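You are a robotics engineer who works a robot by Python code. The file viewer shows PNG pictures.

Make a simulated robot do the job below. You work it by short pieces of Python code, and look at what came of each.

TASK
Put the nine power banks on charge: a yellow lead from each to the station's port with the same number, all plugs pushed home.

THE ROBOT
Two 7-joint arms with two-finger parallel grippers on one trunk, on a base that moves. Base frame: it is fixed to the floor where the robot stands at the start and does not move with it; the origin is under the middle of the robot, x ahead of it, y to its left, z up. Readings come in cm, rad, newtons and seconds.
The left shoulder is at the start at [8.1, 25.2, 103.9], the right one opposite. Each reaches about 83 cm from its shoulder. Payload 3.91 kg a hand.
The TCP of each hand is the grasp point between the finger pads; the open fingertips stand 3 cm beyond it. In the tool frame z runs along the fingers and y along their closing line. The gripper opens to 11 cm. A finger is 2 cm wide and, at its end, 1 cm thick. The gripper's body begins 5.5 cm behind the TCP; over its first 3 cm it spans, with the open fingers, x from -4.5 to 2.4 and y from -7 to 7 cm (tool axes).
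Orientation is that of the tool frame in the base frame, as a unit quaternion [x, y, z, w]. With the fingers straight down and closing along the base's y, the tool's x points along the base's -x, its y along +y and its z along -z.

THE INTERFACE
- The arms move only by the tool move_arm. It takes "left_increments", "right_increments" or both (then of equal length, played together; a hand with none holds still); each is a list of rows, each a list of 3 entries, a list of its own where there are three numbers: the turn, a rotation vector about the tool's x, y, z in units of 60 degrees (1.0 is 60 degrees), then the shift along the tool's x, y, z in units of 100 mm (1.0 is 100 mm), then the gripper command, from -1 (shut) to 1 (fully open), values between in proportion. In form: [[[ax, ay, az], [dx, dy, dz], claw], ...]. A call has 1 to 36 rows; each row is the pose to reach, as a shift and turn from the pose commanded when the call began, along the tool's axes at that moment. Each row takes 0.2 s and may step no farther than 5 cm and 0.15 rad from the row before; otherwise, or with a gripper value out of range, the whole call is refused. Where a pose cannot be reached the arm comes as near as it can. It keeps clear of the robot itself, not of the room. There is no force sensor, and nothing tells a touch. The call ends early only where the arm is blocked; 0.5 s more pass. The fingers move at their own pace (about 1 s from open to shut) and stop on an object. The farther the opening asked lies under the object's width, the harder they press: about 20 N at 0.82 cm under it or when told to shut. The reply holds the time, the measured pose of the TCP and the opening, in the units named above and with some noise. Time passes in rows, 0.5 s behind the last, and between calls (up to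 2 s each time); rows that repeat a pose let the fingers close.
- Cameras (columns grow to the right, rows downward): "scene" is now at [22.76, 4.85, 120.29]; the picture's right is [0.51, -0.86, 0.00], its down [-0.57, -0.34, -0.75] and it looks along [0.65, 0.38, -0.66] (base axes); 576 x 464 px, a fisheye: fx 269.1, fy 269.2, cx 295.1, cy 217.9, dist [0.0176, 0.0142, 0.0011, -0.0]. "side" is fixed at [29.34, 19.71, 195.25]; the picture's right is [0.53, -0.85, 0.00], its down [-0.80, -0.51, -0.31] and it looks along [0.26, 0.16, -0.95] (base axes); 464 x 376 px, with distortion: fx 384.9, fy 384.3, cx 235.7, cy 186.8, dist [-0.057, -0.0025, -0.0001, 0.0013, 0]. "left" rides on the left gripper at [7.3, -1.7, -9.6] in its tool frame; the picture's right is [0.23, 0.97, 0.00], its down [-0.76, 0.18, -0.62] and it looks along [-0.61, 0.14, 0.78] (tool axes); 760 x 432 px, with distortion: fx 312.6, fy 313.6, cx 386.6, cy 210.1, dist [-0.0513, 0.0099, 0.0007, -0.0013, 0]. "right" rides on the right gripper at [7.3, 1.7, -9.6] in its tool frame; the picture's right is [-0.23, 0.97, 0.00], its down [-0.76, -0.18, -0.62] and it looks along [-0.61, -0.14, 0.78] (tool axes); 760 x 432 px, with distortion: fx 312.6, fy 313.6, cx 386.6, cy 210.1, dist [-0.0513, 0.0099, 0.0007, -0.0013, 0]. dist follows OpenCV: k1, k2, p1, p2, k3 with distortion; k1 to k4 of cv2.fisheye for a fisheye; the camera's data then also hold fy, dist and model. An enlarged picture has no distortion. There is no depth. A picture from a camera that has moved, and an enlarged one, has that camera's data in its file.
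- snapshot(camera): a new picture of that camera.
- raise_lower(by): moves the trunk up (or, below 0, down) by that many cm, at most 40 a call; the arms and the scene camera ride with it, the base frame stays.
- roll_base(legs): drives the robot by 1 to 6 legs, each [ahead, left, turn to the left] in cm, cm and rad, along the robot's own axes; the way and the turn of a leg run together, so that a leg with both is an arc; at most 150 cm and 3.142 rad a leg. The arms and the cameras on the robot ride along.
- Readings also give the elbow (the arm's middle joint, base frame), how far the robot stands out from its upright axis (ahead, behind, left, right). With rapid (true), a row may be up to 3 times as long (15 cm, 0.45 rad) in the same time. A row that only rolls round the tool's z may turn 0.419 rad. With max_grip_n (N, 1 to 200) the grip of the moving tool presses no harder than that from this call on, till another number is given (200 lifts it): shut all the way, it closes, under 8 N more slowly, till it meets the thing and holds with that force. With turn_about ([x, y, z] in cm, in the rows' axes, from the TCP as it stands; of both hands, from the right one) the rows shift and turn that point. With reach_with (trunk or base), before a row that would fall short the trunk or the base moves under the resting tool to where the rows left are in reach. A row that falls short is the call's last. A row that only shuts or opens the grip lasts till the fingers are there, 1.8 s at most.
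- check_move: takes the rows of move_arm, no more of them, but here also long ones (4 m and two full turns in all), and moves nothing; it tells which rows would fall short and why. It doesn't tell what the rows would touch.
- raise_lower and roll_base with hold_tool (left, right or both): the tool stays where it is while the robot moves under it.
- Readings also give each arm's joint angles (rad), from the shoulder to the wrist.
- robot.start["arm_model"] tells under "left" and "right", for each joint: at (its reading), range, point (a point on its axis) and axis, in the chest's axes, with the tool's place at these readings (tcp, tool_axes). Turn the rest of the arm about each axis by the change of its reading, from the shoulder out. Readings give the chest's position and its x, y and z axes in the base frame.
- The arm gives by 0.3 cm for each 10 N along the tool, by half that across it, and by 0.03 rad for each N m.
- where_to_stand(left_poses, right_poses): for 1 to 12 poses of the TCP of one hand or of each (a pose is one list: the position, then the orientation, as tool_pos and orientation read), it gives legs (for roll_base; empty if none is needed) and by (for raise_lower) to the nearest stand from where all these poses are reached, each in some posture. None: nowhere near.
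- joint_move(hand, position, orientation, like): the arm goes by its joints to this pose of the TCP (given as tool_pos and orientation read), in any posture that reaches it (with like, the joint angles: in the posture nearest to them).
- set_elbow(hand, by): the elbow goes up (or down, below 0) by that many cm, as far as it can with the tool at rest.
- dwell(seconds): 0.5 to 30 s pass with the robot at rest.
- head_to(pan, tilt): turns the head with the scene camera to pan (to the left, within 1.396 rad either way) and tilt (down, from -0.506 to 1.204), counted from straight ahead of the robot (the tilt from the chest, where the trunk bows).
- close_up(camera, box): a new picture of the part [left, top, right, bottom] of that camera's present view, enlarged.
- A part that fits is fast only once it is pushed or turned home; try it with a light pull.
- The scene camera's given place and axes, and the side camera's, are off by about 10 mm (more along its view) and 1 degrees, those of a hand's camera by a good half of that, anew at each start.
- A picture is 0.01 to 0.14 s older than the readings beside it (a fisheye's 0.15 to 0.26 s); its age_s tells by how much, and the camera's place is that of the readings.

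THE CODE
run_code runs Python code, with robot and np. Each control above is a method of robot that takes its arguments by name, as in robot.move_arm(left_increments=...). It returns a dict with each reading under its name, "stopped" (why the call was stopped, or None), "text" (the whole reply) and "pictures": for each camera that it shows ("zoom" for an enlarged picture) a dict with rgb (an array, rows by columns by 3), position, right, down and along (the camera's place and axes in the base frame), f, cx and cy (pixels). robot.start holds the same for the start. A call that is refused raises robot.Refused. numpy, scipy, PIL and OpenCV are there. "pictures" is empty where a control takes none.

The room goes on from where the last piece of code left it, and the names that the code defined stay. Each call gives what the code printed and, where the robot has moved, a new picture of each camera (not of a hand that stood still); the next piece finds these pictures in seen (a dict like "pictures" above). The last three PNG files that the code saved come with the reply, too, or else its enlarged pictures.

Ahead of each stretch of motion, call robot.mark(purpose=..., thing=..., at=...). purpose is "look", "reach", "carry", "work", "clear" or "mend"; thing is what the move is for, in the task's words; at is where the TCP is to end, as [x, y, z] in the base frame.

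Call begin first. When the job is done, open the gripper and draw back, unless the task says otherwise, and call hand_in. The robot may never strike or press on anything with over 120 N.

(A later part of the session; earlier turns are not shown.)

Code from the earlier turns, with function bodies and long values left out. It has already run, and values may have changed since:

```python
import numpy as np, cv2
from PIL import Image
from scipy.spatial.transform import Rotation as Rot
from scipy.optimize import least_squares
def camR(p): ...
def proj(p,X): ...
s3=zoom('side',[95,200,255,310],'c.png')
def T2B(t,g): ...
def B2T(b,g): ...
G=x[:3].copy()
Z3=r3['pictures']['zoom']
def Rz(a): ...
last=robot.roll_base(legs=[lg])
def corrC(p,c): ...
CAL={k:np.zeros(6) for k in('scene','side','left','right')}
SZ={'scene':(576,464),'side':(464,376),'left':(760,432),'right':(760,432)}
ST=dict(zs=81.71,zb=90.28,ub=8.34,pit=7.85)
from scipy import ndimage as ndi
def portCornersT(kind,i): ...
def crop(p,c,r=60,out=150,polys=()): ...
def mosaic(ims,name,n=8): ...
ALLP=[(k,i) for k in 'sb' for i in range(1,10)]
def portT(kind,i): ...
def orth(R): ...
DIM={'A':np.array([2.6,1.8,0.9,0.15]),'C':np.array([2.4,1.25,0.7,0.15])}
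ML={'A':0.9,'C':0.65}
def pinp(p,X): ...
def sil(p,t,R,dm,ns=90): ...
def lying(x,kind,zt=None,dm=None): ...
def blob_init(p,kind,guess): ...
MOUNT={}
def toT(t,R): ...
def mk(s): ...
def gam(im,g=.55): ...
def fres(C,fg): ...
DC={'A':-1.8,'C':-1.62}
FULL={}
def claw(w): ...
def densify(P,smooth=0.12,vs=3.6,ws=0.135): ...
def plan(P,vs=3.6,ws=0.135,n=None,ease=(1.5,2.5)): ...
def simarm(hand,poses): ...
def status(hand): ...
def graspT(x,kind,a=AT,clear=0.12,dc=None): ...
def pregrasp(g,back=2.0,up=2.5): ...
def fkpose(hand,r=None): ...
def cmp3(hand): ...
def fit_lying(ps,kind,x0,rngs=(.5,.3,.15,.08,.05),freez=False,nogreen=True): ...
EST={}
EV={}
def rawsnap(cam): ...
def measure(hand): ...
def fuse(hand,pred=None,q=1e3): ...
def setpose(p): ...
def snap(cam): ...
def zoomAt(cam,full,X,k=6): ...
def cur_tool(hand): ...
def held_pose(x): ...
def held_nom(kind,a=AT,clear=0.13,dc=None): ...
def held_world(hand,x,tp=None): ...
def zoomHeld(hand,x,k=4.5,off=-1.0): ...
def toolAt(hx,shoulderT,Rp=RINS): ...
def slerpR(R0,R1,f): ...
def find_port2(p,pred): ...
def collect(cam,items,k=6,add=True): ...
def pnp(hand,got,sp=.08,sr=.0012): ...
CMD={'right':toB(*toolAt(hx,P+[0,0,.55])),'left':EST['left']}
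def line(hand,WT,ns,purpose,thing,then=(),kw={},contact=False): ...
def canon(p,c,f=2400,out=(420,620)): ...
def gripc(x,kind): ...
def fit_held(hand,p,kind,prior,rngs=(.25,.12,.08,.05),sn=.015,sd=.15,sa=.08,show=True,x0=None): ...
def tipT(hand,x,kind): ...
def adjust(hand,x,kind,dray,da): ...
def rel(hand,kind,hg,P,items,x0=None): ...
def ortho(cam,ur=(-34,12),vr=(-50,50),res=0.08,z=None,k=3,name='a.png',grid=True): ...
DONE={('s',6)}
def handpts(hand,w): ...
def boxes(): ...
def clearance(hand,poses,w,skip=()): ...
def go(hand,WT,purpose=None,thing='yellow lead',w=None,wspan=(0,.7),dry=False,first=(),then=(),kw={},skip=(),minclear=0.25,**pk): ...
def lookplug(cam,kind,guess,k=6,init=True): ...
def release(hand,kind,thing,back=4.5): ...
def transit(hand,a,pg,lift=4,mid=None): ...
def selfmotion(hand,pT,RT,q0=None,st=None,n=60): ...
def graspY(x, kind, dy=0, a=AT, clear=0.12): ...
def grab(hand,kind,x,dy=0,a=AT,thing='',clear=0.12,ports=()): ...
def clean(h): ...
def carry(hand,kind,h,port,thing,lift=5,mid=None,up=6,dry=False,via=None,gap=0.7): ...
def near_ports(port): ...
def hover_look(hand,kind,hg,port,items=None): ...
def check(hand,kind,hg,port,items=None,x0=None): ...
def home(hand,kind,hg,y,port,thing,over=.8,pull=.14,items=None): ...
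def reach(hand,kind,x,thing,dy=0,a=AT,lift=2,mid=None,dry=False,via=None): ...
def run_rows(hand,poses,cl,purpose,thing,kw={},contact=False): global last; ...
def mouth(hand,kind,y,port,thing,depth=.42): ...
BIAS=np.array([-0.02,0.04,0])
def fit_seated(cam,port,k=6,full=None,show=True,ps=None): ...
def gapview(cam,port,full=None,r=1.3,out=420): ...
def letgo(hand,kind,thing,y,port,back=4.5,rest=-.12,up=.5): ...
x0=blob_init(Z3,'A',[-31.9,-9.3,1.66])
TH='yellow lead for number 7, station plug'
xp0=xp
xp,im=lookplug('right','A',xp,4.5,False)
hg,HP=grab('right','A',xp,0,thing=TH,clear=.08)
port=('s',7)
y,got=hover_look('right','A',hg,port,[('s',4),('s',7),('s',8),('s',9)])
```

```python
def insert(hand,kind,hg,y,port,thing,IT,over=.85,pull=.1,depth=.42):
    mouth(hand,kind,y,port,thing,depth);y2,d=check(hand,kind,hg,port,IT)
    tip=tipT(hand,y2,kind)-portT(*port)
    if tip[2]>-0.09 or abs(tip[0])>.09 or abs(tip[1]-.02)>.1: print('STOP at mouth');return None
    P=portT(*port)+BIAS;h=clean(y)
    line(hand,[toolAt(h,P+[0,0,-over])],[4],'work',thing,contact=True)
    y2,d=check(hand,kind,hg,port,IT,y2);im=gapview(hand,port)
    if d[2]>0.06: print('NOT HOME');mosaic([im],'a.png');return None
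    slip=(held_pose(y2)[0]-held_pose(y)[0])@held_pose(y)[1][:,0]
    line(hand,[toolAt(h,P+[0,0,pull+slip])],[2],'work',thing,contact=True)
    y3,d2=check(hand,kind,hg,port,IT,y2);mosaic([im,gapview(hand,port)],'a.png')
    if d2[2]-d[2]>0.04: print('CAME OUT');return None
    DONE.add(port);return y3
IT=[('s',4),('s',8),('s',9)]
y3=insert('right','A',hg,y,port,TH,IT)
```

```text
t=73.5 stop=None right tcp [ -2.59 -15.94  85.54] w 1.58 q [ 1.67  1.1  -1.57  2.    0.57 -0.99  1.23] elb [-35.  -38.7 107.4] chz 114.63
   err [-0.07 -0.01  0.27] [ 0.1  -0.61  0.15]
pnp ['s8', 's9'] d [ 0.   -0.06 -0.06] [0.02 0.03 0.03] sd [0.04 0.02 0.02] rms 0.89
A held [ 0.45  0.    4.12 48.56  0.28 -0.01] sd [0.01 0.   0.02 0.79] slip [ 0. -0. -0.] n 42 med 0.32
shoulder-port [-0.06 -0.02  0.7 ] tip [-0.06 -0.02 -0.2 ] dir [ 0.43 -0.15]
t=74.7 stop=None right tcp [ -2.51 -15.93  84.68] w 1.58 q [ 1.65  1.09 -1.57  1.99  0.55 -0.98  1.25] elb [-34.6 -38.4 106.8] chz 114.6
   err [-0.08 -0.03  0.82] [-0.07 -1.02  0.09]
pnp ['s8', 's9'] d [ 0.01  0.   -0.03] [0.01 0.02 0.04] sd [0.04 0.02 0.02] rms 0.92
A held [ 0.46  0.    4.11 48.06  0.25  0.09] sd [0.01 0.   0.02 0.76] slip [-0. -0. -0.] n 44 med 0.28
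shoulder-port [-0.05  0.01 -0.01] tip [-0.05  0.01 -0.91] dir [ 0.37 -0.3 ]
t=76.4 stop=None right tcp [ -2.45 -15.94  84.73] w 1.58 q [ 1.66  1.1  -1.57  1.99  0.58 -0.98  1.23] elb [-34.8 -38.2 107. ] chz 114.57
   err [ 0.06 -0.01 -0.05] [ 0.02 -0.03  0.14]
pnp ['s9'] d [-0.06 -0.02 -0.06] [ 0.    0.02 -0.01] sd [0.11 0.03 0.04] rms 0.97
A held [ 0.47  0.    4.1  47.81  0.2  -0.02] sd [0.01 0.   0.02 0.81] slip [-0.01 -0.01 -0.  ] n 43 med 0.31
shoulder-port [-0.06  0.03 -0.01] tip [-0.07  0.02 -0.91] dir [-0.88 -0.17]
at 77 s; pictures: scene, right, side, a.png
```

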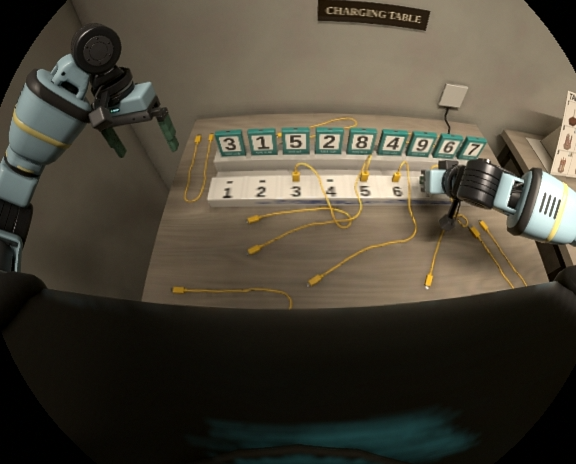

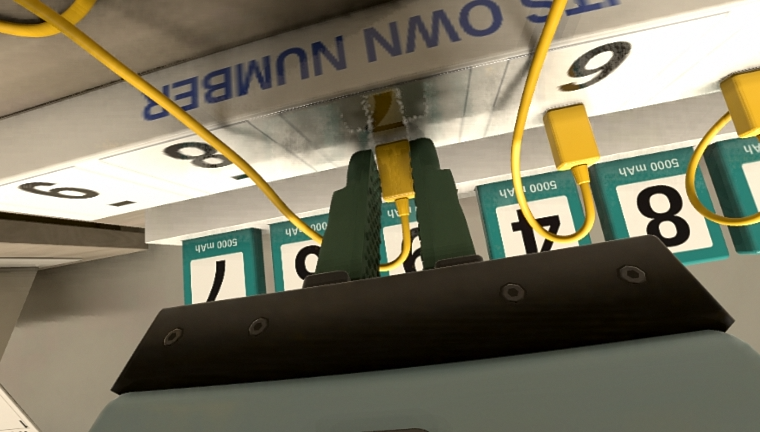

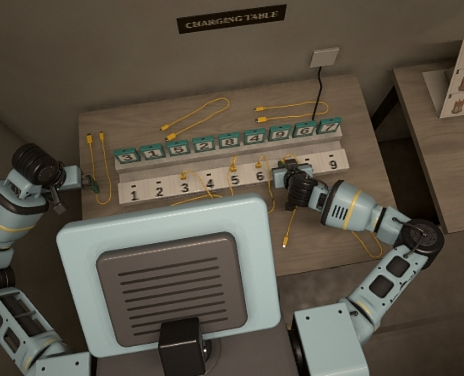

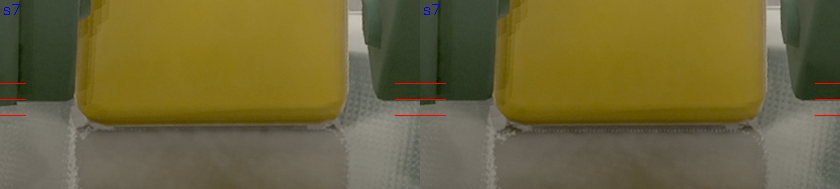

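```python
a=letgo('right','A',TH,y3,port)
got,_=collect('right',[('s',4),('s',8),('s',9)]);pnp('right',got)
LB={}
for i in(5,6,7,8,9):
    LB[i]=zoomAt('right',FULL['right'],T2B([7.9,(5-i)*ST['pit'],86.8],G),2.6)
mosaic([gapview('right',('s',i)) for i in(6,7)],'b.png')
_=ortho('side',(-34,4),(-49,-5),.07,k=5)
```

```text
t=78.7 stop=None right tcp [ -5.34 -16.14  88.36] w 3.39 q [ 1.74  1.19 -1.58  2.15  0.61 -1.06  1.25] elb [-36.7 -39.8 109. ] chz 114.37
   err [ 0.1  -0.18  0.03] [0.08 0.   0.15]
pnp ['s8', 's9'] d [ 0.05 -0.    0.02] [0.01 0.   0.02] sd [0.03 0.02 0.02] rms 0.78
at 79 s; pictures: scene, right, side, b.png, a.png
```

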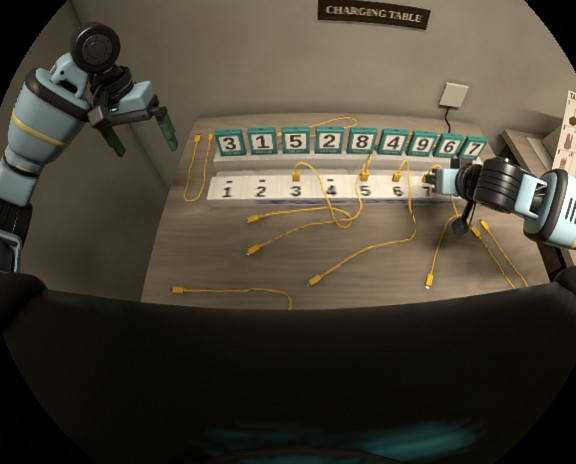

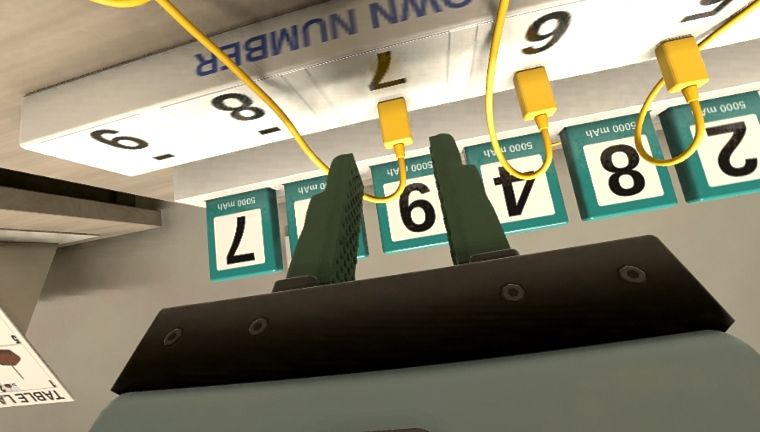

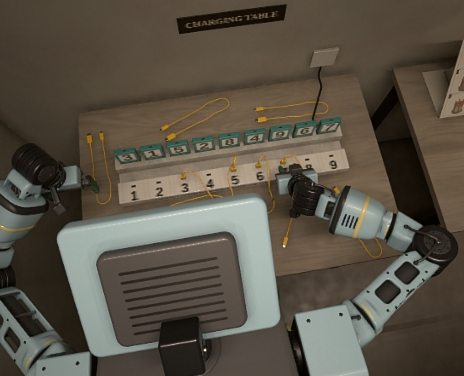

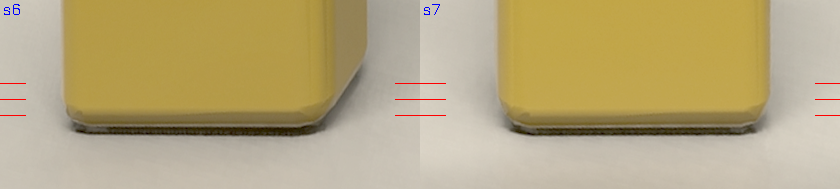

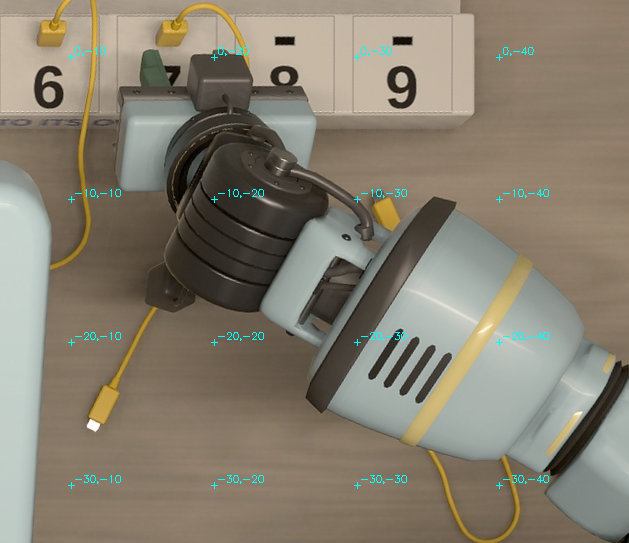

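```python
LG=np.array([7.87,2.35,84.7,89.1])  # face u, half width, bottom, top
def labpts(i,L):
    f=np.linspace(.12,.88,9);c=(5-i)*ST['pit'];E=np.r_[np.c_[np.full(9,1.),f],np.c_[np.full(9,-1.),f],np.c_[2*f-1,np.zeros(9)],np.c_[2*f-1,np.ones(9)]]
    X=np.c_[np.full(36,L[0]),c+E[:,0]*L[1],L[2]+E[:,1]*(L[3]-L[2])];N=np.repeat([[0,1,0],[0,-1,0],[0,0,-1],[0,0,1]],9,0);Tn=np.repeat([[0,0,1],[0,0,1],[0,1,0],[0,1,0]],9,0);return X,N,Tn
def labedges(p,i,rng=.3):
    X,N,Tn=labpts(i,LG);xy=pinp(p,T2B(X,G));o=pinp(p,T2B(X+N*rng,G))-xy;t=pinp(p,T2B(X+Tn*.1,G))-xy;t/=np.linalg.norm(t,axis=1,keepdims=True);n=np.c_[t[:,1],-t[:,0]];n*=np.sign((n*o).sum(1))[:,None]
    im=cv2.GaussianBlur(p['rgb'].astype(np.float32),(0,0),.7);H,W=im.shape[:2];out=[]
    for k in range(36):
        hw=max(3,abs(o[k]@n[k]));s=np.arange(-hw-4,hw+4.01,.5);q=xy[k]+s[:,None]*n[k]
        if q.min()<2 or q[:,0].max()>W-3 or q[:,1].max()>H-3:continue
        R_,G_,B_=[ndi.map_coordinates(im[...,c],[q[:,1],q[:,0]],order=1) for c in range(3)];dv=-np.gradient(R_);j=8+np.argmax(dv[8:-8]);a,b=j-7,j+7
        if not(R_[a]>1.5*R_[b] and R_[a]>.95*G_[a] and B_[a]>.6*R_[a] and G_[b]>1.15*R_[b] and B_[b]>.8*G_[b]):continue
        w=np.clip(dv[j-5:j+6],0,None)**2;out.append(np.r_[k,xy[k]+n[k]*(w*s[j-5:j+6]).sum()/w.sum(),n[k]])
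    return np.array(out).reshape(-1,5)
def labres(p,i,E,L): return ((pinp(p,T2B(labpts(i,L)[0][E[:,0].astype(int)],G))-E[:,1:3])*E[:,3:]).sum(1) if len(E) else np.zeros(0)
def withpose(p,t,R):
    p=dict(p);p['position']=t;p['right'],p['down'],p['along']=R.T;return p
def campnp(cam,got,labs=(),sp=.1,sr=.0015,L=None):
    p0=(got[0]['p'] if got else labs[0][0]);t0=p0['position'];R0=orth(camR(p0))
    def f(x):
        t=t0+x[:3];R=Rot.from_rotvec(x[3:]).as_matrix()@R0
        return np.concatenate([(pinp(withpose(o['p'],t,R),T2B(portCornersT(o['kind'],o['i']),G))-o['Q']).ravel() for o in got]+[labres(withpose(p,t,R),i,E,LG)/1.2 for p,i,E in labs]+[x[:3]/sp,x[3:]/sr])
    x=np.zeros(6)
    for it in range(8):
        r=f(x);J=np.array([(f(x+1e-6*e)-r)/1e-6 for e in np.eye(6)]).T;w=np.ones(len(r))
        if it>1:w[:-6]=1/(1+(r[:-6]/2)**2)
        H=(J*w[:,None]).T@J;x=x-np.linalg.solve(H,J.T@(w*r))
    return t0+x[:3],Rot.from_rotvec(x[3:]).as_matrix()@R0,x,np.sqrt(np.diag(np.linalg.inv(H))),f(x)[:-6]
gs,_=collect('scene',ALLP,add=True);ts,Rs,x,_,r=campnp('scene',gs);print(len(gs),x,np.median(np.abs(r)))
FS=snap('scene');LS=[(withpose(zoomAt('scene',FS,T2B([7.9,(5-i)*ST['pit'],87],G),6),ts,Rs),i) for i in range(1,8)]+[(LB[i],i) for i in LB]
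for rng in(.5,.3,.15):
    Es=[labedges(p,i,rng) for p,i in LS];so=least_squares(lambda L:np.concatenate([labres(p,i,E,L) for (p,i),E in zip(LS,Es)]),LG,loss='cauchy' if rng<.4 else 'soft_l1',x_scale='jac');LG=so.x
print(np.array2string(LG,precision=3),[(p['cam'][:2],i,len(E),np.median(np.abs(labres(p,i,E,LG))).round(2)) for (p,i),E in zip(LS,Es) if len(E)])
xp,im=lookplug('scene','A',[-11.9,-27.8,.44]);mosaic([im],'a.png')
TH='yellow lead for number 9, station plug'
for dy in(0,.2):
    S=selfmotion('right',*graspY(xp,'A',dy));print(dy,None if S is None else S[[0,len(S)//2,-1]])
reach('right','A',xp,TH,dry=True,dy=.1)
```

```text
12 [-0.01  0.07 -0.06 -0.   -0.    0.  ] 0.20998374048002688
[ 7.72   2.402 84.263 89.127] [('sc', 1, 36, np.float64(0.29)), ('sc', 2, 36, np.float64(0.32)), ('sc', 3, 36, np.float64(0.31)), ('sc', 4, 36, np.float64(0.36)), ('sc', 5, 36, np.float64(0.31)), ('sc', 6, 36, np.float64(0.39)), ('sc', 7, 36, np.float64(0.23)), ('ri', 5, 33, np.float64(0.11)), ('ri', 6, 24, np.float64(0.05)), ('ri', 7, 23, np.float64(0.13)), ('ri', 8, 10, np.float64(0.37)), ('ri', 9, 36, np.float64(0.3))]
A fit [-11.889 -27.704   0.461  -0.   ] n 81 med 0.16
0 None
0.2 [[-50.7  -43.5  111.2    2.39   1.63  -2.55   1.87   2.31  -0.3    1.96]
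 [-49.65 -43.53 112.58   1.24   1.6   -1.45   1.87   2.5   -0.26   1.81]
 [-48.08 -43.41 114.39   0.14   1.66  -0.41   1.87   2.87  -0.22   1.49]]
23 rows; clear {}
every row is in reach
[ -6.5 -17.4  88.8] True [ 1.72  1.24 -1.53  2.16  0.72 -1.04  1.44] elb [-38. -41. 109.] wr [-18. -18. 104.]
[ -8.3 -19.8  89.5] True [ 1.69  1.35 -1.46  2.16  0.93 -0.96  1.76] elb [-42. -42. 110.] wr [-19. -22. 105.]
[-10.2 -22.3  90.2] True [ 1.67  1.47 -1.43  2.14  1.16 -0.83  2.05] elb [-45. -43. 112.] wr [-20. -26. 106.]
[-12.7 -25.4  89.5] True [ 1.62  1.61 -1.46  2.12  1.39 -0.63  2.29] elb [-50. -44. 113.] wr [-23. -31. 104.]
[-15.5 -28.8  88. ] True [ 1.58  1.73 -1.55  2.08  1.73 -0.42  2.37] elb [-54. -44. 115.] wr [-27. -36. 102.]
[-16.2 -30.2  84.7] True [ 1.58  1.72 -1.7   2.    2.07 -0.25  2.31] elb [-53. -44. 114.] wr [-28. -38.  97.]
at 79 s; pictures: scene, side, a.png
```

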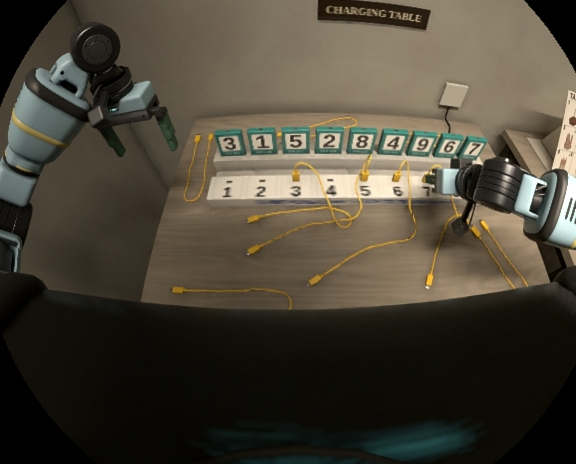

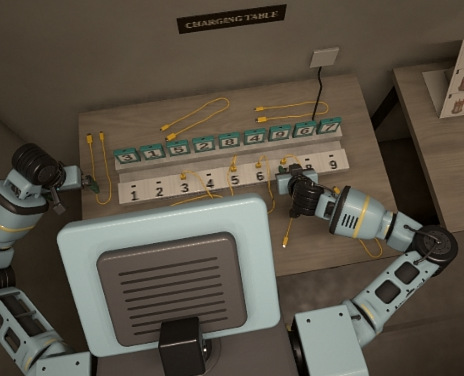

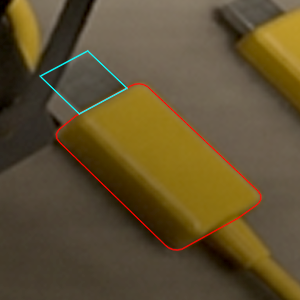

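```python
def locate(hand,items,banks,add=False,sp=.1,sr=.0015):
    got,_=collect(hand,items,add=add);full=snap(hand);labs=[];W,H=SZ[hand];cf=corrC(full,CAL[hand])
    for i in banks:
        if not 1<=i<=9:continue
        X=T2B([7.7,(5-i)*ST['pit'],86.8],G)[0];uv=proj(cf,X)[0];d=X-cf['position']
        if d@cf['along']<.5*np.linalg.norm(d) or not(-20<uv[0]<W+20 and -40<uv[1]<H):continue
        p=zoomAt(hand,full,X,2.6);E=labedges(p,i,.4)
        if len(E)>3:labs.append((p,i,E))
    t,R,x,sd,r=campnp(hand,got,labs,sp,sr);tm,Rm=MOUNT[hand];Rt=R@Rm.T;t0=EST[hand][0];EST[hand]=(t-Rt@tm,Rt);EV[hand]=.015**2;FULL[hand]=snap(hand)
    print('loc',[o['kind']+str(o['i']) for o in got],[(i,len(E)) for p,i,E in labs],'d',Rz(-G[2])@(EST[hand][0]-t0),np.degrees(x[3:]),'med',np.median(np.abs(r)).round(2),'p90',np.percentile(np.abs(r),90).round(2));return got
def free_ports(port,own=True):
    k,i=port;return [(k,j) for j in range(max(1,i-3),min(9,i+3)+1) if (k,j) not in DONE and (own or j!=i)]
def hover_look(hand,kind,hg,port,items=None):
    P=portT(*port);got=locate(hand,free_ports(port),range(port[1]-2,port[1]+3),add=True)
    p=zoomHeld(hand,hg,off=-.9);y=fit_held(hand,p,kind,hg,sa=.02);t,R=toT(*held_world(hand,y));print('shoulder-port',t-P,'tip',t+R[:,0]*ML[kind]-P,'dir',np.degrees(R[:2,0]),'twist',np.degrees(R[0,1]).round(1))
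    q=zoomAt(hand,FULL[hand],T2B(P+[0,0,1.6],G),3.6)
    mosaic([gam(crop(q,pinp(q,T2B(P+[0,0,1.8],G))[0],210,420,[(sil(q,*held_world(hand,y),DIM[kind],120)[2],(255,0,0)),(pinp(q,T2B(portCornersT(*port),G)),(0,255,0))]),.6)],'a.png')
    return y,got
def check(hand,kind,hg,port,items=None,x0=None):
    P=portT(*port);locate(hand,free_ports(port,False),range(port[1]-2,port[1]+3),sp=.12,sr=.002)
    p=zoomHeld(hand,hg,off=-.9);y=fit_held(hand,p,kind,hg,sa=.05,x0=x0);t,R=toT(*held_world(hand,y));print('shoulder-port',t-P,'tip',t+R[:,0]*ML[kind]-P,'dir',np.degrees(R[:2,0]))
    q=zoomAt(hand,FULL[hand],T2B(P+[0,0,.5],G),7);Image.fromarray(gam(crop(q,pinp(q,T2B(P+[0,0,.5],G))[0],200,400),.5)).save('a.png');return y,t-P
def clearance(hand,poses,w,skip=()):
    H=handpts(hand,w);B=boxes();res={};sim=simarm(hand,poses)
    for (p,R),(ok,q,e,wr) in zip(poses,sim):
        X=B2T(H[:,:3]@R.T+p,G);r=H[:,3];f=np.linspace(.15,1,7)[:,None];X2=wr*(1-f)+e*f
        for part,XX,rr in(('hand',X,r),('arm',X2,np.array([5.5,7.2,7.2,6.2,5,5.5,6.3]))):
            for nm,b in B.items():
                if nm in skip and part=='hand':continue
                b=np.array(b);d=(np.linalg.norm(np.maximum(0,np.maximum(b[:,0]-XX,XX-b[:,1])),axis=1)-rr).min();res[part,nm]=min(res.get((part,nm),99),d)
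    return {f'{a}-{b}':round(float(v),1) for (a,b),v in res.items() if v<4}
a44=np.radians(43);g=graspY(xp,'A',.08,a44);cur=toT(*CMD['right']);pg=pregrasp(g)
go('right',transit('right',cur,pg,2)[1:]+[g],dry=True,skip=('table',))
```

```text
24 rows; clear {}
every row is in reach
[ -6.9 -17.9  89. ] True [ 1.71  1.26 -1.51  2.17  0.75 -1.05  1.54] elb [-39. -41. 109.] wr [-19. -18. 104.]
[ -8.7 -20.4  89.7] True [ 1.69  1.36 -1.45  2.16  0.95 -0.99  1.88] elb [-42. -42. 110.] wr [-19. -22. 105.]
[-10.6 -22.8  90.3] True [ 1.66  1.48 -1.41  2.15  1.16 -0.88  2.2 ] elb [-46. -43. 112.] wr [-20. -26. 106.]
[-13.2 -26.1  89.2] True [ 1.61  1.62 -1.45  2.13  1.36 -0.68  2.46] elb [-50. -44. 113.] wr [-23. -31. 105.]
[-15.9 -29.4  87.9] True [ 1.57  1.74 -1.53  2.08  1.64 -0.47  2.62] elb [-54. -44. 115.] wr [-27. -36. 102.]
[-14.7 -29.2  81. ] True [ 1.5   1.61 -1.65  1.95  1.66 -0.25  2.74] elb [-50. -44. 112.] wr [-26. -36.  95.]
at 79 s; pictures: scene, side
```

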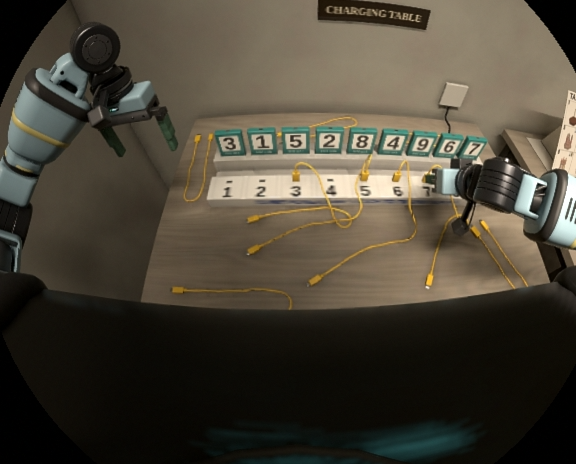

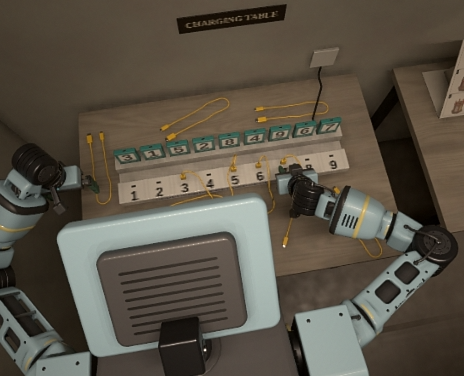

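```python
reach('right','A',xp,TH,dy=.08,a=a44)
xp0=xp;xp,im=lookplug('right','A',xp,4.5,False);mosaic([im],'a.png')
```

```text
23 rows; clear {}
t=83.8 stop=None right tcp [-15.94 -30.01  85.02] w 3.39 q [ 1.5   1.71 -1.57  2.03  1.75 -0.34  2.68] elb [-52.7 -43.7 114.2] chz 114.33
   err [-0.05 -0.15  0.02] [-0.01 -0.14  0.09]
A fit [-11.853 -27.553   0.459  -0.   ] n 83 med 0.4
at 84 s; pictures: scene, right, side, a.png
```

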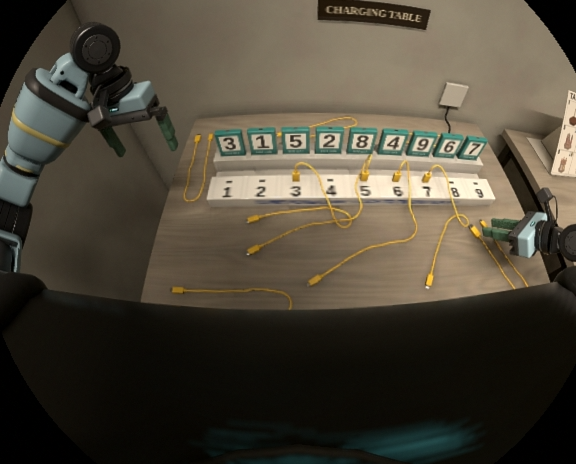

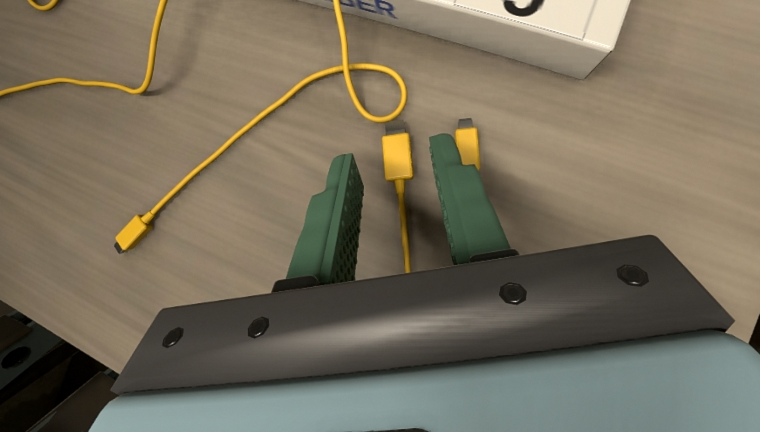

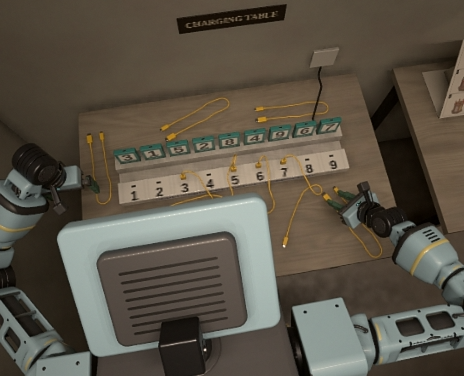

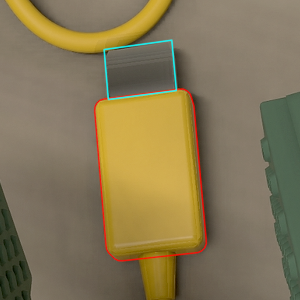

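```python
hg,HP=grab('right','A',xp,.08,a44,thing=TH,clear=.08)
assert 1.55<last['right_width']<1.66
port=('s',9);carry('right','A',hg,port,TH,mid=[-10,-34.5,89.5])
y,got=hover_look('right','A',hg,port)
```

```text
6 rows; clear {}
t=85.9 stop=None right tcp [-14.66 -29.14  80.93] w 1.64 q [ 1.44  1.61 -1.59  1.95  1.66 -0.26  2.74] elb [-50.3 -43.5 112.5] chz 114.33
   err [-0.   -0.12 -0.05] [-0.08  0.41  0.34]
A held [ 0.72 -0.06  4.09 43.05  1.16  0.24] sd [0.01 0.   0.03 0.23] slip [0.12 0.02 0.02] n 40 med 0.61
height over table -0.04 tilt -0.4
24 rows; clear {'hand-station': 3.2}
t=91.1 stop=None right tcp [ -2.42 -31.99  86.02] w 1.62 q [ 1.6   1.39 -1.51  1.83  0.74 -0.57  0.9 ] elb [-43.  -42.4 109.6] chz 114.36
   err [ 0.13 -0.01 -0.21] [-0.19  0.23  0.2 ]
loc ['s8'] [(7, 36), (8, 36), (9, 7)] d [ 0.08 -0.03 -0.06] [ 0.05  0.02 -0.04] med 0.08 p90 0.15
A held [ 0.72 -0.02  4.08 42.99  0.63  0.33] sd [0.02 0.   0.02 0.83] slip [-0.   -0.02  0.01] n 44 med 0.44
shoulder-port [ 0.17 -0.    1.36] tip [ 0.16 -0.01  0.46] dir [-0.24 -0.74] twist -0.2
at 91 s; pictures: scene, right, side, a.png
```

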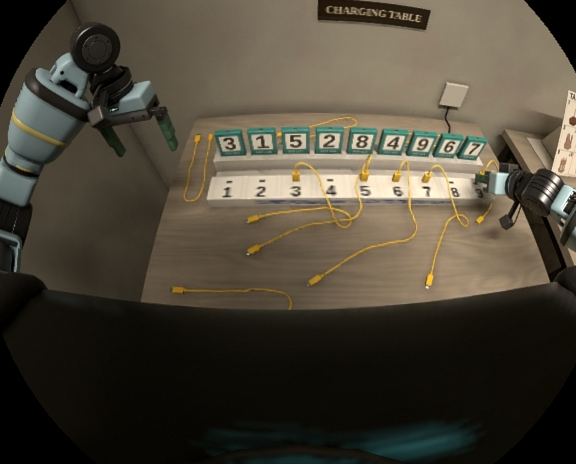

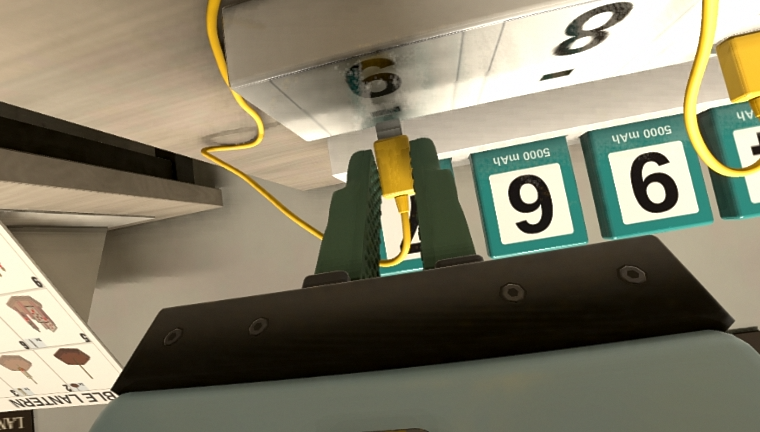

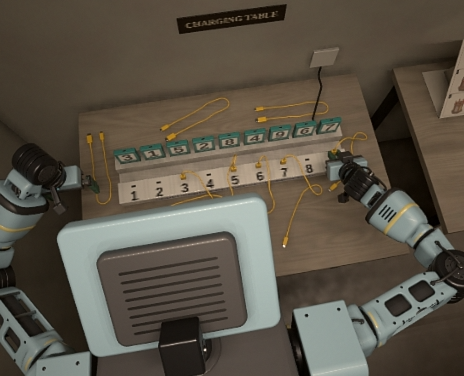

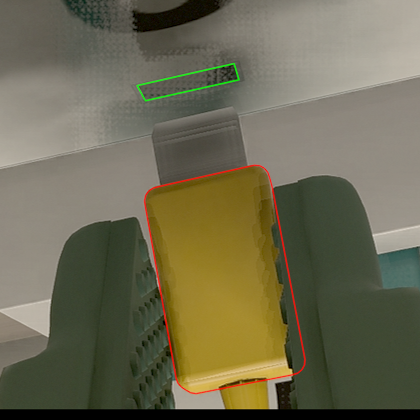

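```python
y3=insert('right','A',hg,y,port,TH,None)
```

```text
t=92.2 stop=None right tcp [ -2.71 -31.97  85.44] w 1.59 q [ 1.57  1.39 -1.51  1.83  0.69 -0.55  0.95] elb [-43.4 -42.6 109.7] chz 114.37
   err [-0.14  0.    0.29] [-0.11 -0.44  0.15]
loc ['s8'] [(7, 36), (8, 36), (9, 14)] d [ 0.08 -0.09 -0.08] [-0.   -0.02  0.06] med 0.06 p90 0.21
A held [ 0.68 -0.01  4.08 43.86  0.35  0.15] sd [0.02 0.01 0.03 1.08] slip [-0.02 -0.02  0.01] n 44 med 0.5
shoulder-port [-0.02 -0.03  0.73] tip [-0.   -0.04 -0.17] dir [ 1.31 -0.47]
t=93.2 stop=None right tcp [ -2.51 -32.04  84.64] w 1.59 q [ 1.55  1.38 -1.5   1.81  0.64 -0.53  0.99] elb [-43.  -42.7 109.6] chz 114.31
   err [-0.08 -0.01  0.81] [-0.11 -0.99  0.1 ]
loc ['s8'] [(7, 32), (8, 27), (9, 8)] d [-0.   -0.04  0.04] [ 0.01 -0.01  0.1 ] med 0.05 p90 0.17
A held [ 0.68 -0.01  4.08 43.78  0.15  0.21] sd [0.02 0.01 0.03 1.08] slip [-0.03 -0.02  0.  ] n 43 med 0.22
shoulder-port [-0.01  0.    0.06] tip [ 0.01  0.   -0.84] dir [ 1.8  -0.26]
NOT HOME
at 93 s; pictures: scene, right, side, a.png
```

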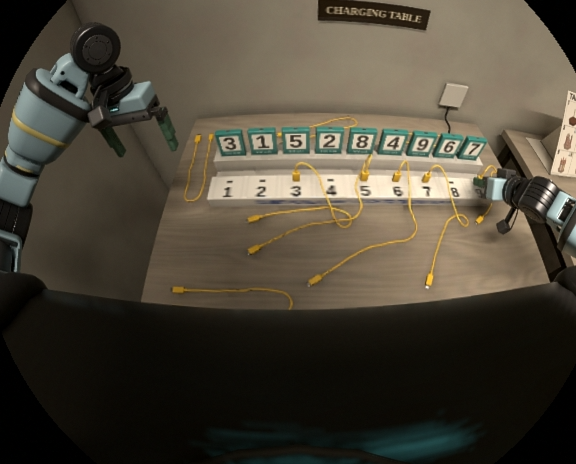

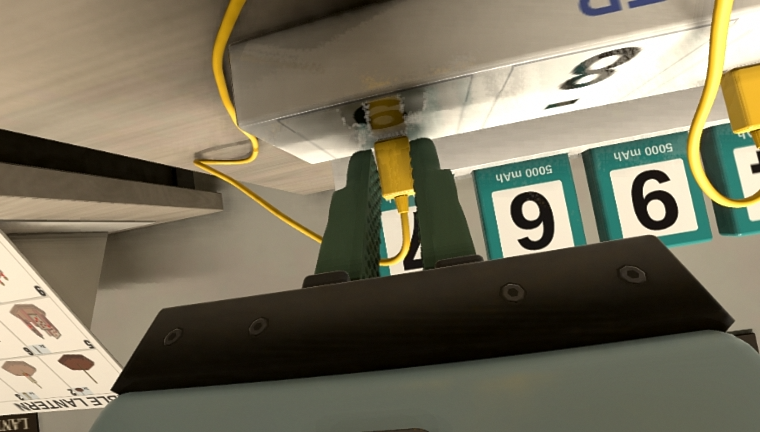

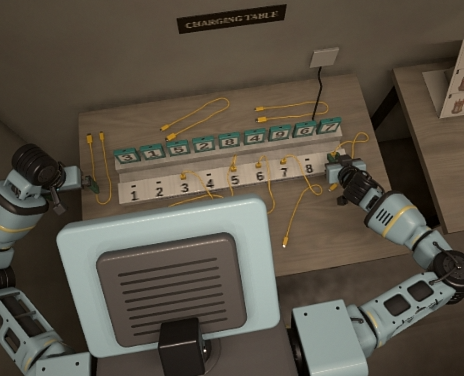

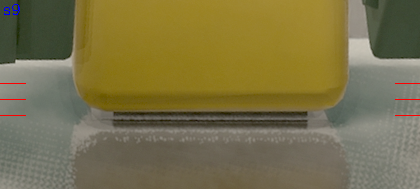

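```python
def finish(hand,kind,hg,y,port,thing,over=1.08,pull=.1,n=4):
    P=portT(*port)+BIAS;h=clean(y)
    line(hand,[toolAt(h,P+[0,0,-over])],[n],'work',thing,contact=True)
    y2,d=check(hand,kind,hg,port,None,y);im=gapview(hand,port)
    if d[2]>0.025: print('NOT HOME');mosaic([im],'a.png');return None
    slip=(held_pose(y2)[0]-held_pose(y)[0])@held_pose(y)[1][:,0]
    line(hand,[toolAt(h,P+[0,0,pull+slip])],[2],'work',thing,contact=True)
    y3,d2=check(hand,kind,hg,port,None,y2);mosaic([im,gapview(hand,port)],'a.png')
    if d2[2]-d[2]>0.04: print('CAME OUT');return None
    DONE.add(port);return y3
def insert(hand,kind,hg,y,port,thing,over=1.08,pull=.1,depth=.42):
    mouth(hand,kind,y,port,thing,depth);y2,d=check(hand,kind,hg,port)
    tip=tipT(hand,y2,kind)-portT(*port)
    if tip[2]>-0.09 or abs(tip[0])>.09 or abs(tip[1]-.02)>.1: print('STOP at mouth');return None
    return finish(hand,kind,hg,y,port,thing,over,pull)
y3=finish('right','A',hg,y,port,TH,n=1)
```

```text
t=93.5 stop=None right tcp [ -2.51 -32.03  84.63] w 1.59 q [ 1.54  1.38 -1.5   1.81  0.63 -0.53  0.99] elb [-43.  -42.7 109.6] chz 114.31
   err [-0.06  0.01  1.03] [-0.14 -1.13  0.14]
loc ['s8'] [(7, 32), (8, 27), (9, 9)] d [-0.01 -0.05 -0.05] [-0.05  0.03  0.06] med 0.04 p90 0.17
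A held [ 0.69 -0.    4.07 43.41  0.08  0.22] sd [0.02 0.01 0.03 1.13] slip [-0.03 -0.02  0.01] n 43 med 0.32
shoulder-port [-0.02  0.01 -0.02] tip [ 0.01  0.01 -0.92] dir [ 1.51 -0.24]
t=94.2 stop=None right tcp [ -2.45 -32.04  84.68] w 1.59 q [ 1.56  1.38 -1.5   1.81  0.68 -0.55  0.95] elb [-43.3 -42.3 109.1] chz 114.32
   err [ 0.03 -0.   -0.01] [-0.06 -0.03  0.19]
loc ['s8'] [(7, 32), (8, 27), (9, 9)] d [-0.05 -0.05 -0.12] [ 0.05 -0.08  0.02] med 0.1 p90 0.21
A held [ 0.7   0.    4.06 43.19  0.03  0.21] sd [0.02 0.01 0.03 1.14] slip [-0.03 -0.02  0.01] n 43 med 0.41
shoulder-port [-0.03  0.01 -0.02] tip [-0.02  0.01 -0.92] dir [ 0.32 -0.1 ]
at 94 s; pictures: scene, side, a.png
```

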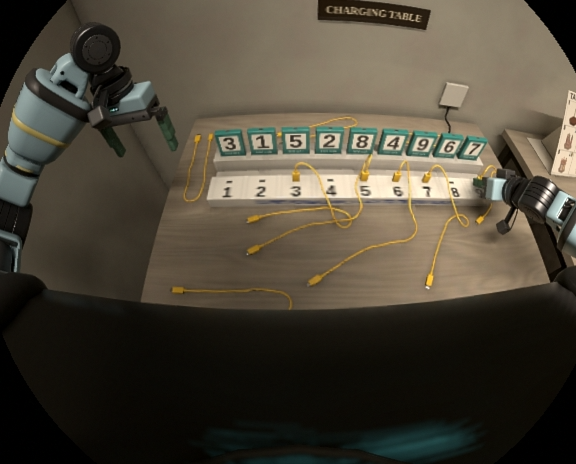

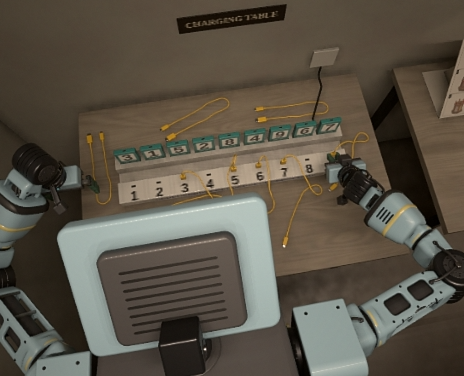

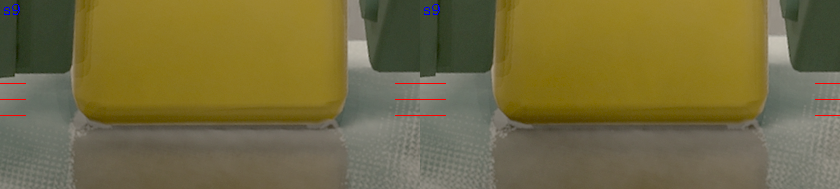

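```python
a=letgo('right','A',TH,y3,port)
locate('right',[('s',8)],range(6,10));mosaic([gapview('right',('s',9))],'a.png')
s3['cam']='side';xp=fit_lying([s3],'A',blob_init(s3,'A',[-30.3,41.8,1.54]),(.4,.25,.15))[:3]
TH='yellow lead for number 2, station plug'
g=graspY(xp,'A',.14,np.radians(46));cur=toT(*CMD['right']);pg=pregrasp(g)
W=[(np.array([-13,-22,92.]),slerpR(cur[1],pg[1],.15)),(np.array([-22,10,93.]),slerpR(cur[1],pg[1],.6)),(pg[0]-1.5*pg[1][:,2]+[0,0,1.5],slerpR(cur[1],pg[1],.98)),pg]
go('right',W+[g],dry=True,skip=('table',),vs=4.5)
```

```text
t=96.0 stop=None right tcp [ -6.08 -31.97  88.36] w 3.42 q [ 1.58  1.52 -1.47  1.98  0.73 -0.6   0.93] elb [-46.7 -43.4 111.6] chz 114.22
   err [-0.32 -0.    0.25] [-0.05 -0.18  0.14]
loc ['s8'] [(6, 29), (7, 33), (8, 28), (9, 25)] d [-0.01 -0.08  0.  ] [ 0.02 -0.04  0.01] med 0.07 p90 0.2
A fit [-30.289  41.764   1.565  -0.   ] n 83 med 0.06
20 rows; clear {'arm-table': 3.0}
every row is in reach
[-13.1 -20.5  91.8] True [ 1.66  1.46 -1.39  2.35  0.91 -1.09  1.31] elb [-45. -43. 111.] wr [-24. -21. 108.]
[-18.2  -3.5  92.6] True [ 1.71  0.99 -1.33  2.43  1.15 -1.48  2.01] elb [-32. -36. 107.] wr [-24.  -7. 110.]
[-23.1  13.5  92.2] True [ 1.64  0.5  -1.31  2.29  1.21 -1.48  2.63] elb [-23. -23. 102.] wr [-24.   6. 110.]
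[-28.   30.2  88.5] True [ 1.39  0.11 -1.33  2.01  0.98 -1.28  3.  ] elb [-25. -11.  94.] wr [-27.  19. 103.]
[-30.1  38.4  80.9] True [ 1.11 -0.06 -1.35  1.72  0.79 -1.08  2.95] elb [-31.  -5.  87.] wr [-28.  25.  94.]
at 96 s; pictures: scene, right, side, a.png
```

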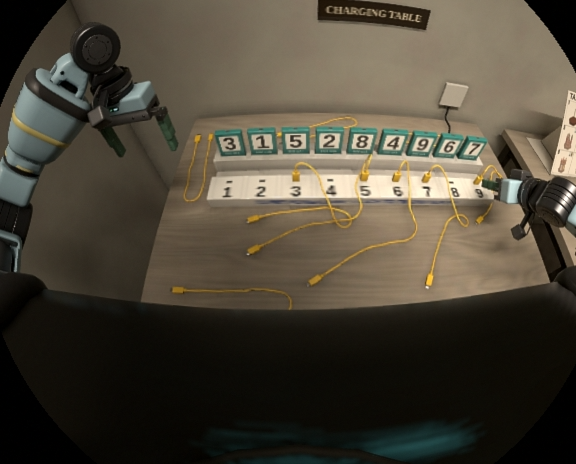

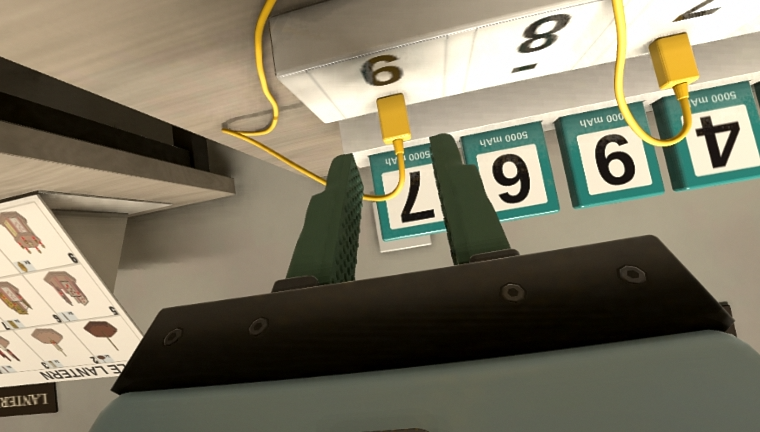

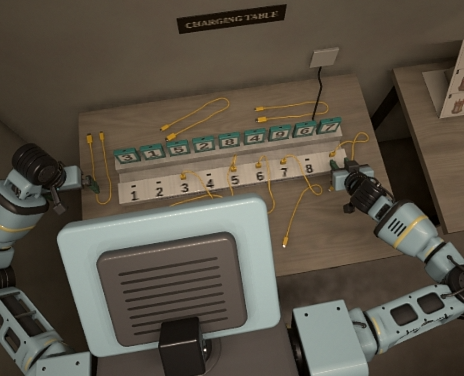

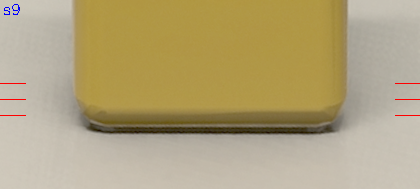

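```python
fuse('left');CMD['left']=EST['left'];FULL['left']=snap('left')
gl,_=collect('left',[('s',1),('s',2),('s',4),('b',1),('b',2),('b',3)]);print(len(gl))
cur=toT(*CMD['left']);print(cur[0])
g=graspY(xp,'A',0,np.radians(46));pg=pregrasp(g)
W=transit('left',cur,pg,-4)[1:]
go('left',W+[g],dry=True,skip=('table',))
S=selfmotion('left',*g);print(S[[0,len(S)//2,-1]])
```

```text
3
[ -5.91  43.92 101.85]
17 rows; clear {}
every row is in reach
[ -6.6  43.7 101.6] True [ 1.79  0.79 -1.    1.71  1.44 -2.01  0.8 ] elb [-28.  62. 109.] wr [ -6.  43. 121.]
[-12.8  42.   99.6] True [ 2.    0.82 -1.38  1.89  1.61 -2.01  0.61] elb [-27.  63. 113.] wr [-10.  38. 118.]
[-19.7  39.8  96.4] True [ 2.13  0.73 -1.68  2.12  1.67 -2.01  0.47] elb [-26.  60. 115.] wr [-17.  31. 113.]
[-28.   36.8  89.2] True [ 2.02  0.48 -1.92  2.31  1.58 -2.01  0.48] elb [-21.  53. 112.] wr [-27.  24. 103.]
[-30.3  38.4  80.9] True [ 1.87  0.42 -2.13  2.26  1.33 -1.95  0.41] elb [-21.  52. 106.] wr [-30.  25.  94.]
[[-22.08  52.36 105.13   1.81   0.44  -2.09   2.25   1.29  -2.01   0.39]
 [-19.32  47.01 112.4    2.06   0.26  -2.35   2.25   1.44  -1.69   0.46]
 [-19.03  39.17 118.91   2.27   0.01  -2.56   2.25   1.57  -1.35   0.48]]
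at 96 s; pictures: scene, side, 778_zoom.png, 779_zoom.png, 780_zoom.png
```

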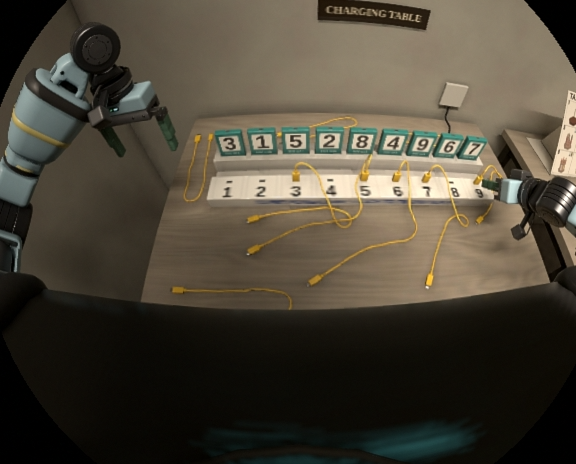

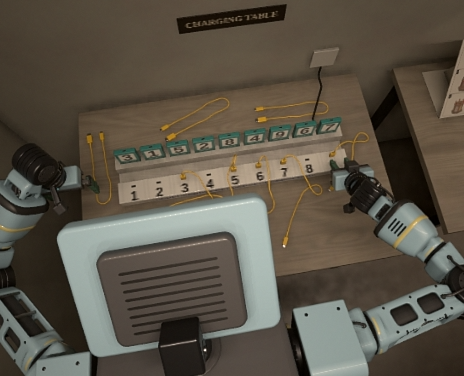

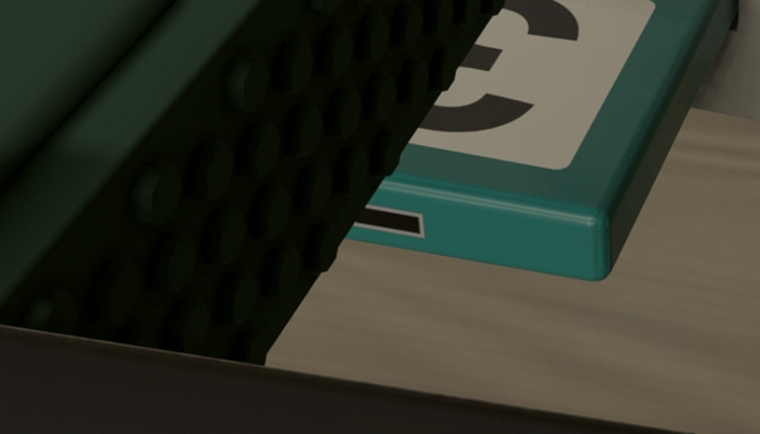

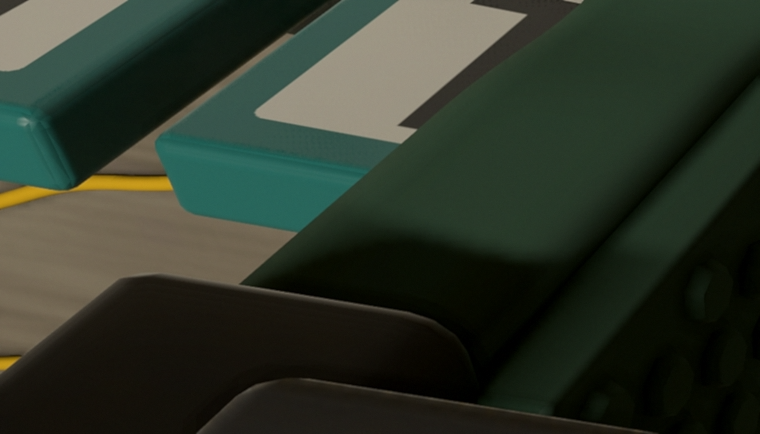

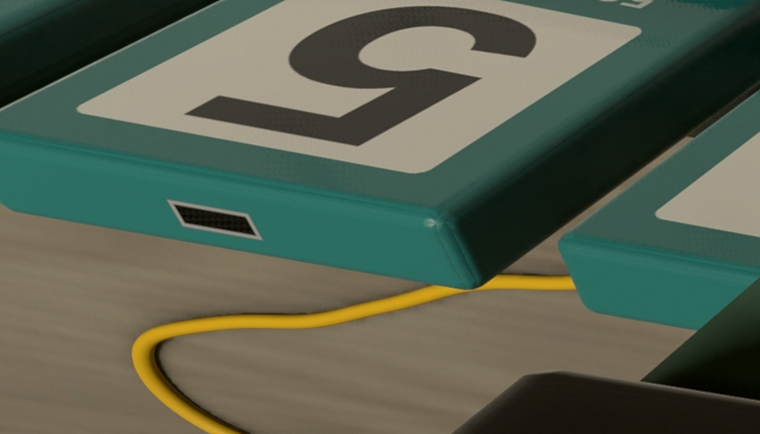

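```python
aL=np.radians(44);g=graspY(xp,'A',0,aL);pg=pregrasp(g)
W=[(np.array([-19,40,92.5]),slerpR(cur[1],pg[1],.5)),(pg[0]-1.0*pg[1][:,2]+[0,0,1.],slerpR(cur[1],pg[1],.98)),pg]
go('left',W,'reach',TH,w=3.4)
xp0=xp;xp,im=lookplug('left','A',xp,4.5,False);xq=fit_lying([zoomAt('left',FULL['left'],lying(xp,'A')[0]+Rz(G[2]+xp[2])@[-1.1,0,0],4.5)],'A',xp,(.15,.1,.05),True);mosaic([im],'a.png')
```

```text
15 rows; clear {}
t=99.5 stop=None left tcp [-30.44  37.14  85.19] w 3.4 q [ 2.13  0.31 -2.22  2.34  1.53 -1.76  0.46] elb [-19.6  48.4 114.5] chz 114.2
   err [-0.09  0.09  0.24] [-0.12 -0.03  0.  ]
A fit [-30.316  41.723   1.554  -0.   ] n 75 med 0.67
A fit [-30.302  41.779   1.559  -0.188] n 74 med 0.41
at 99 s; pictures: scene, left, side, a.png
```

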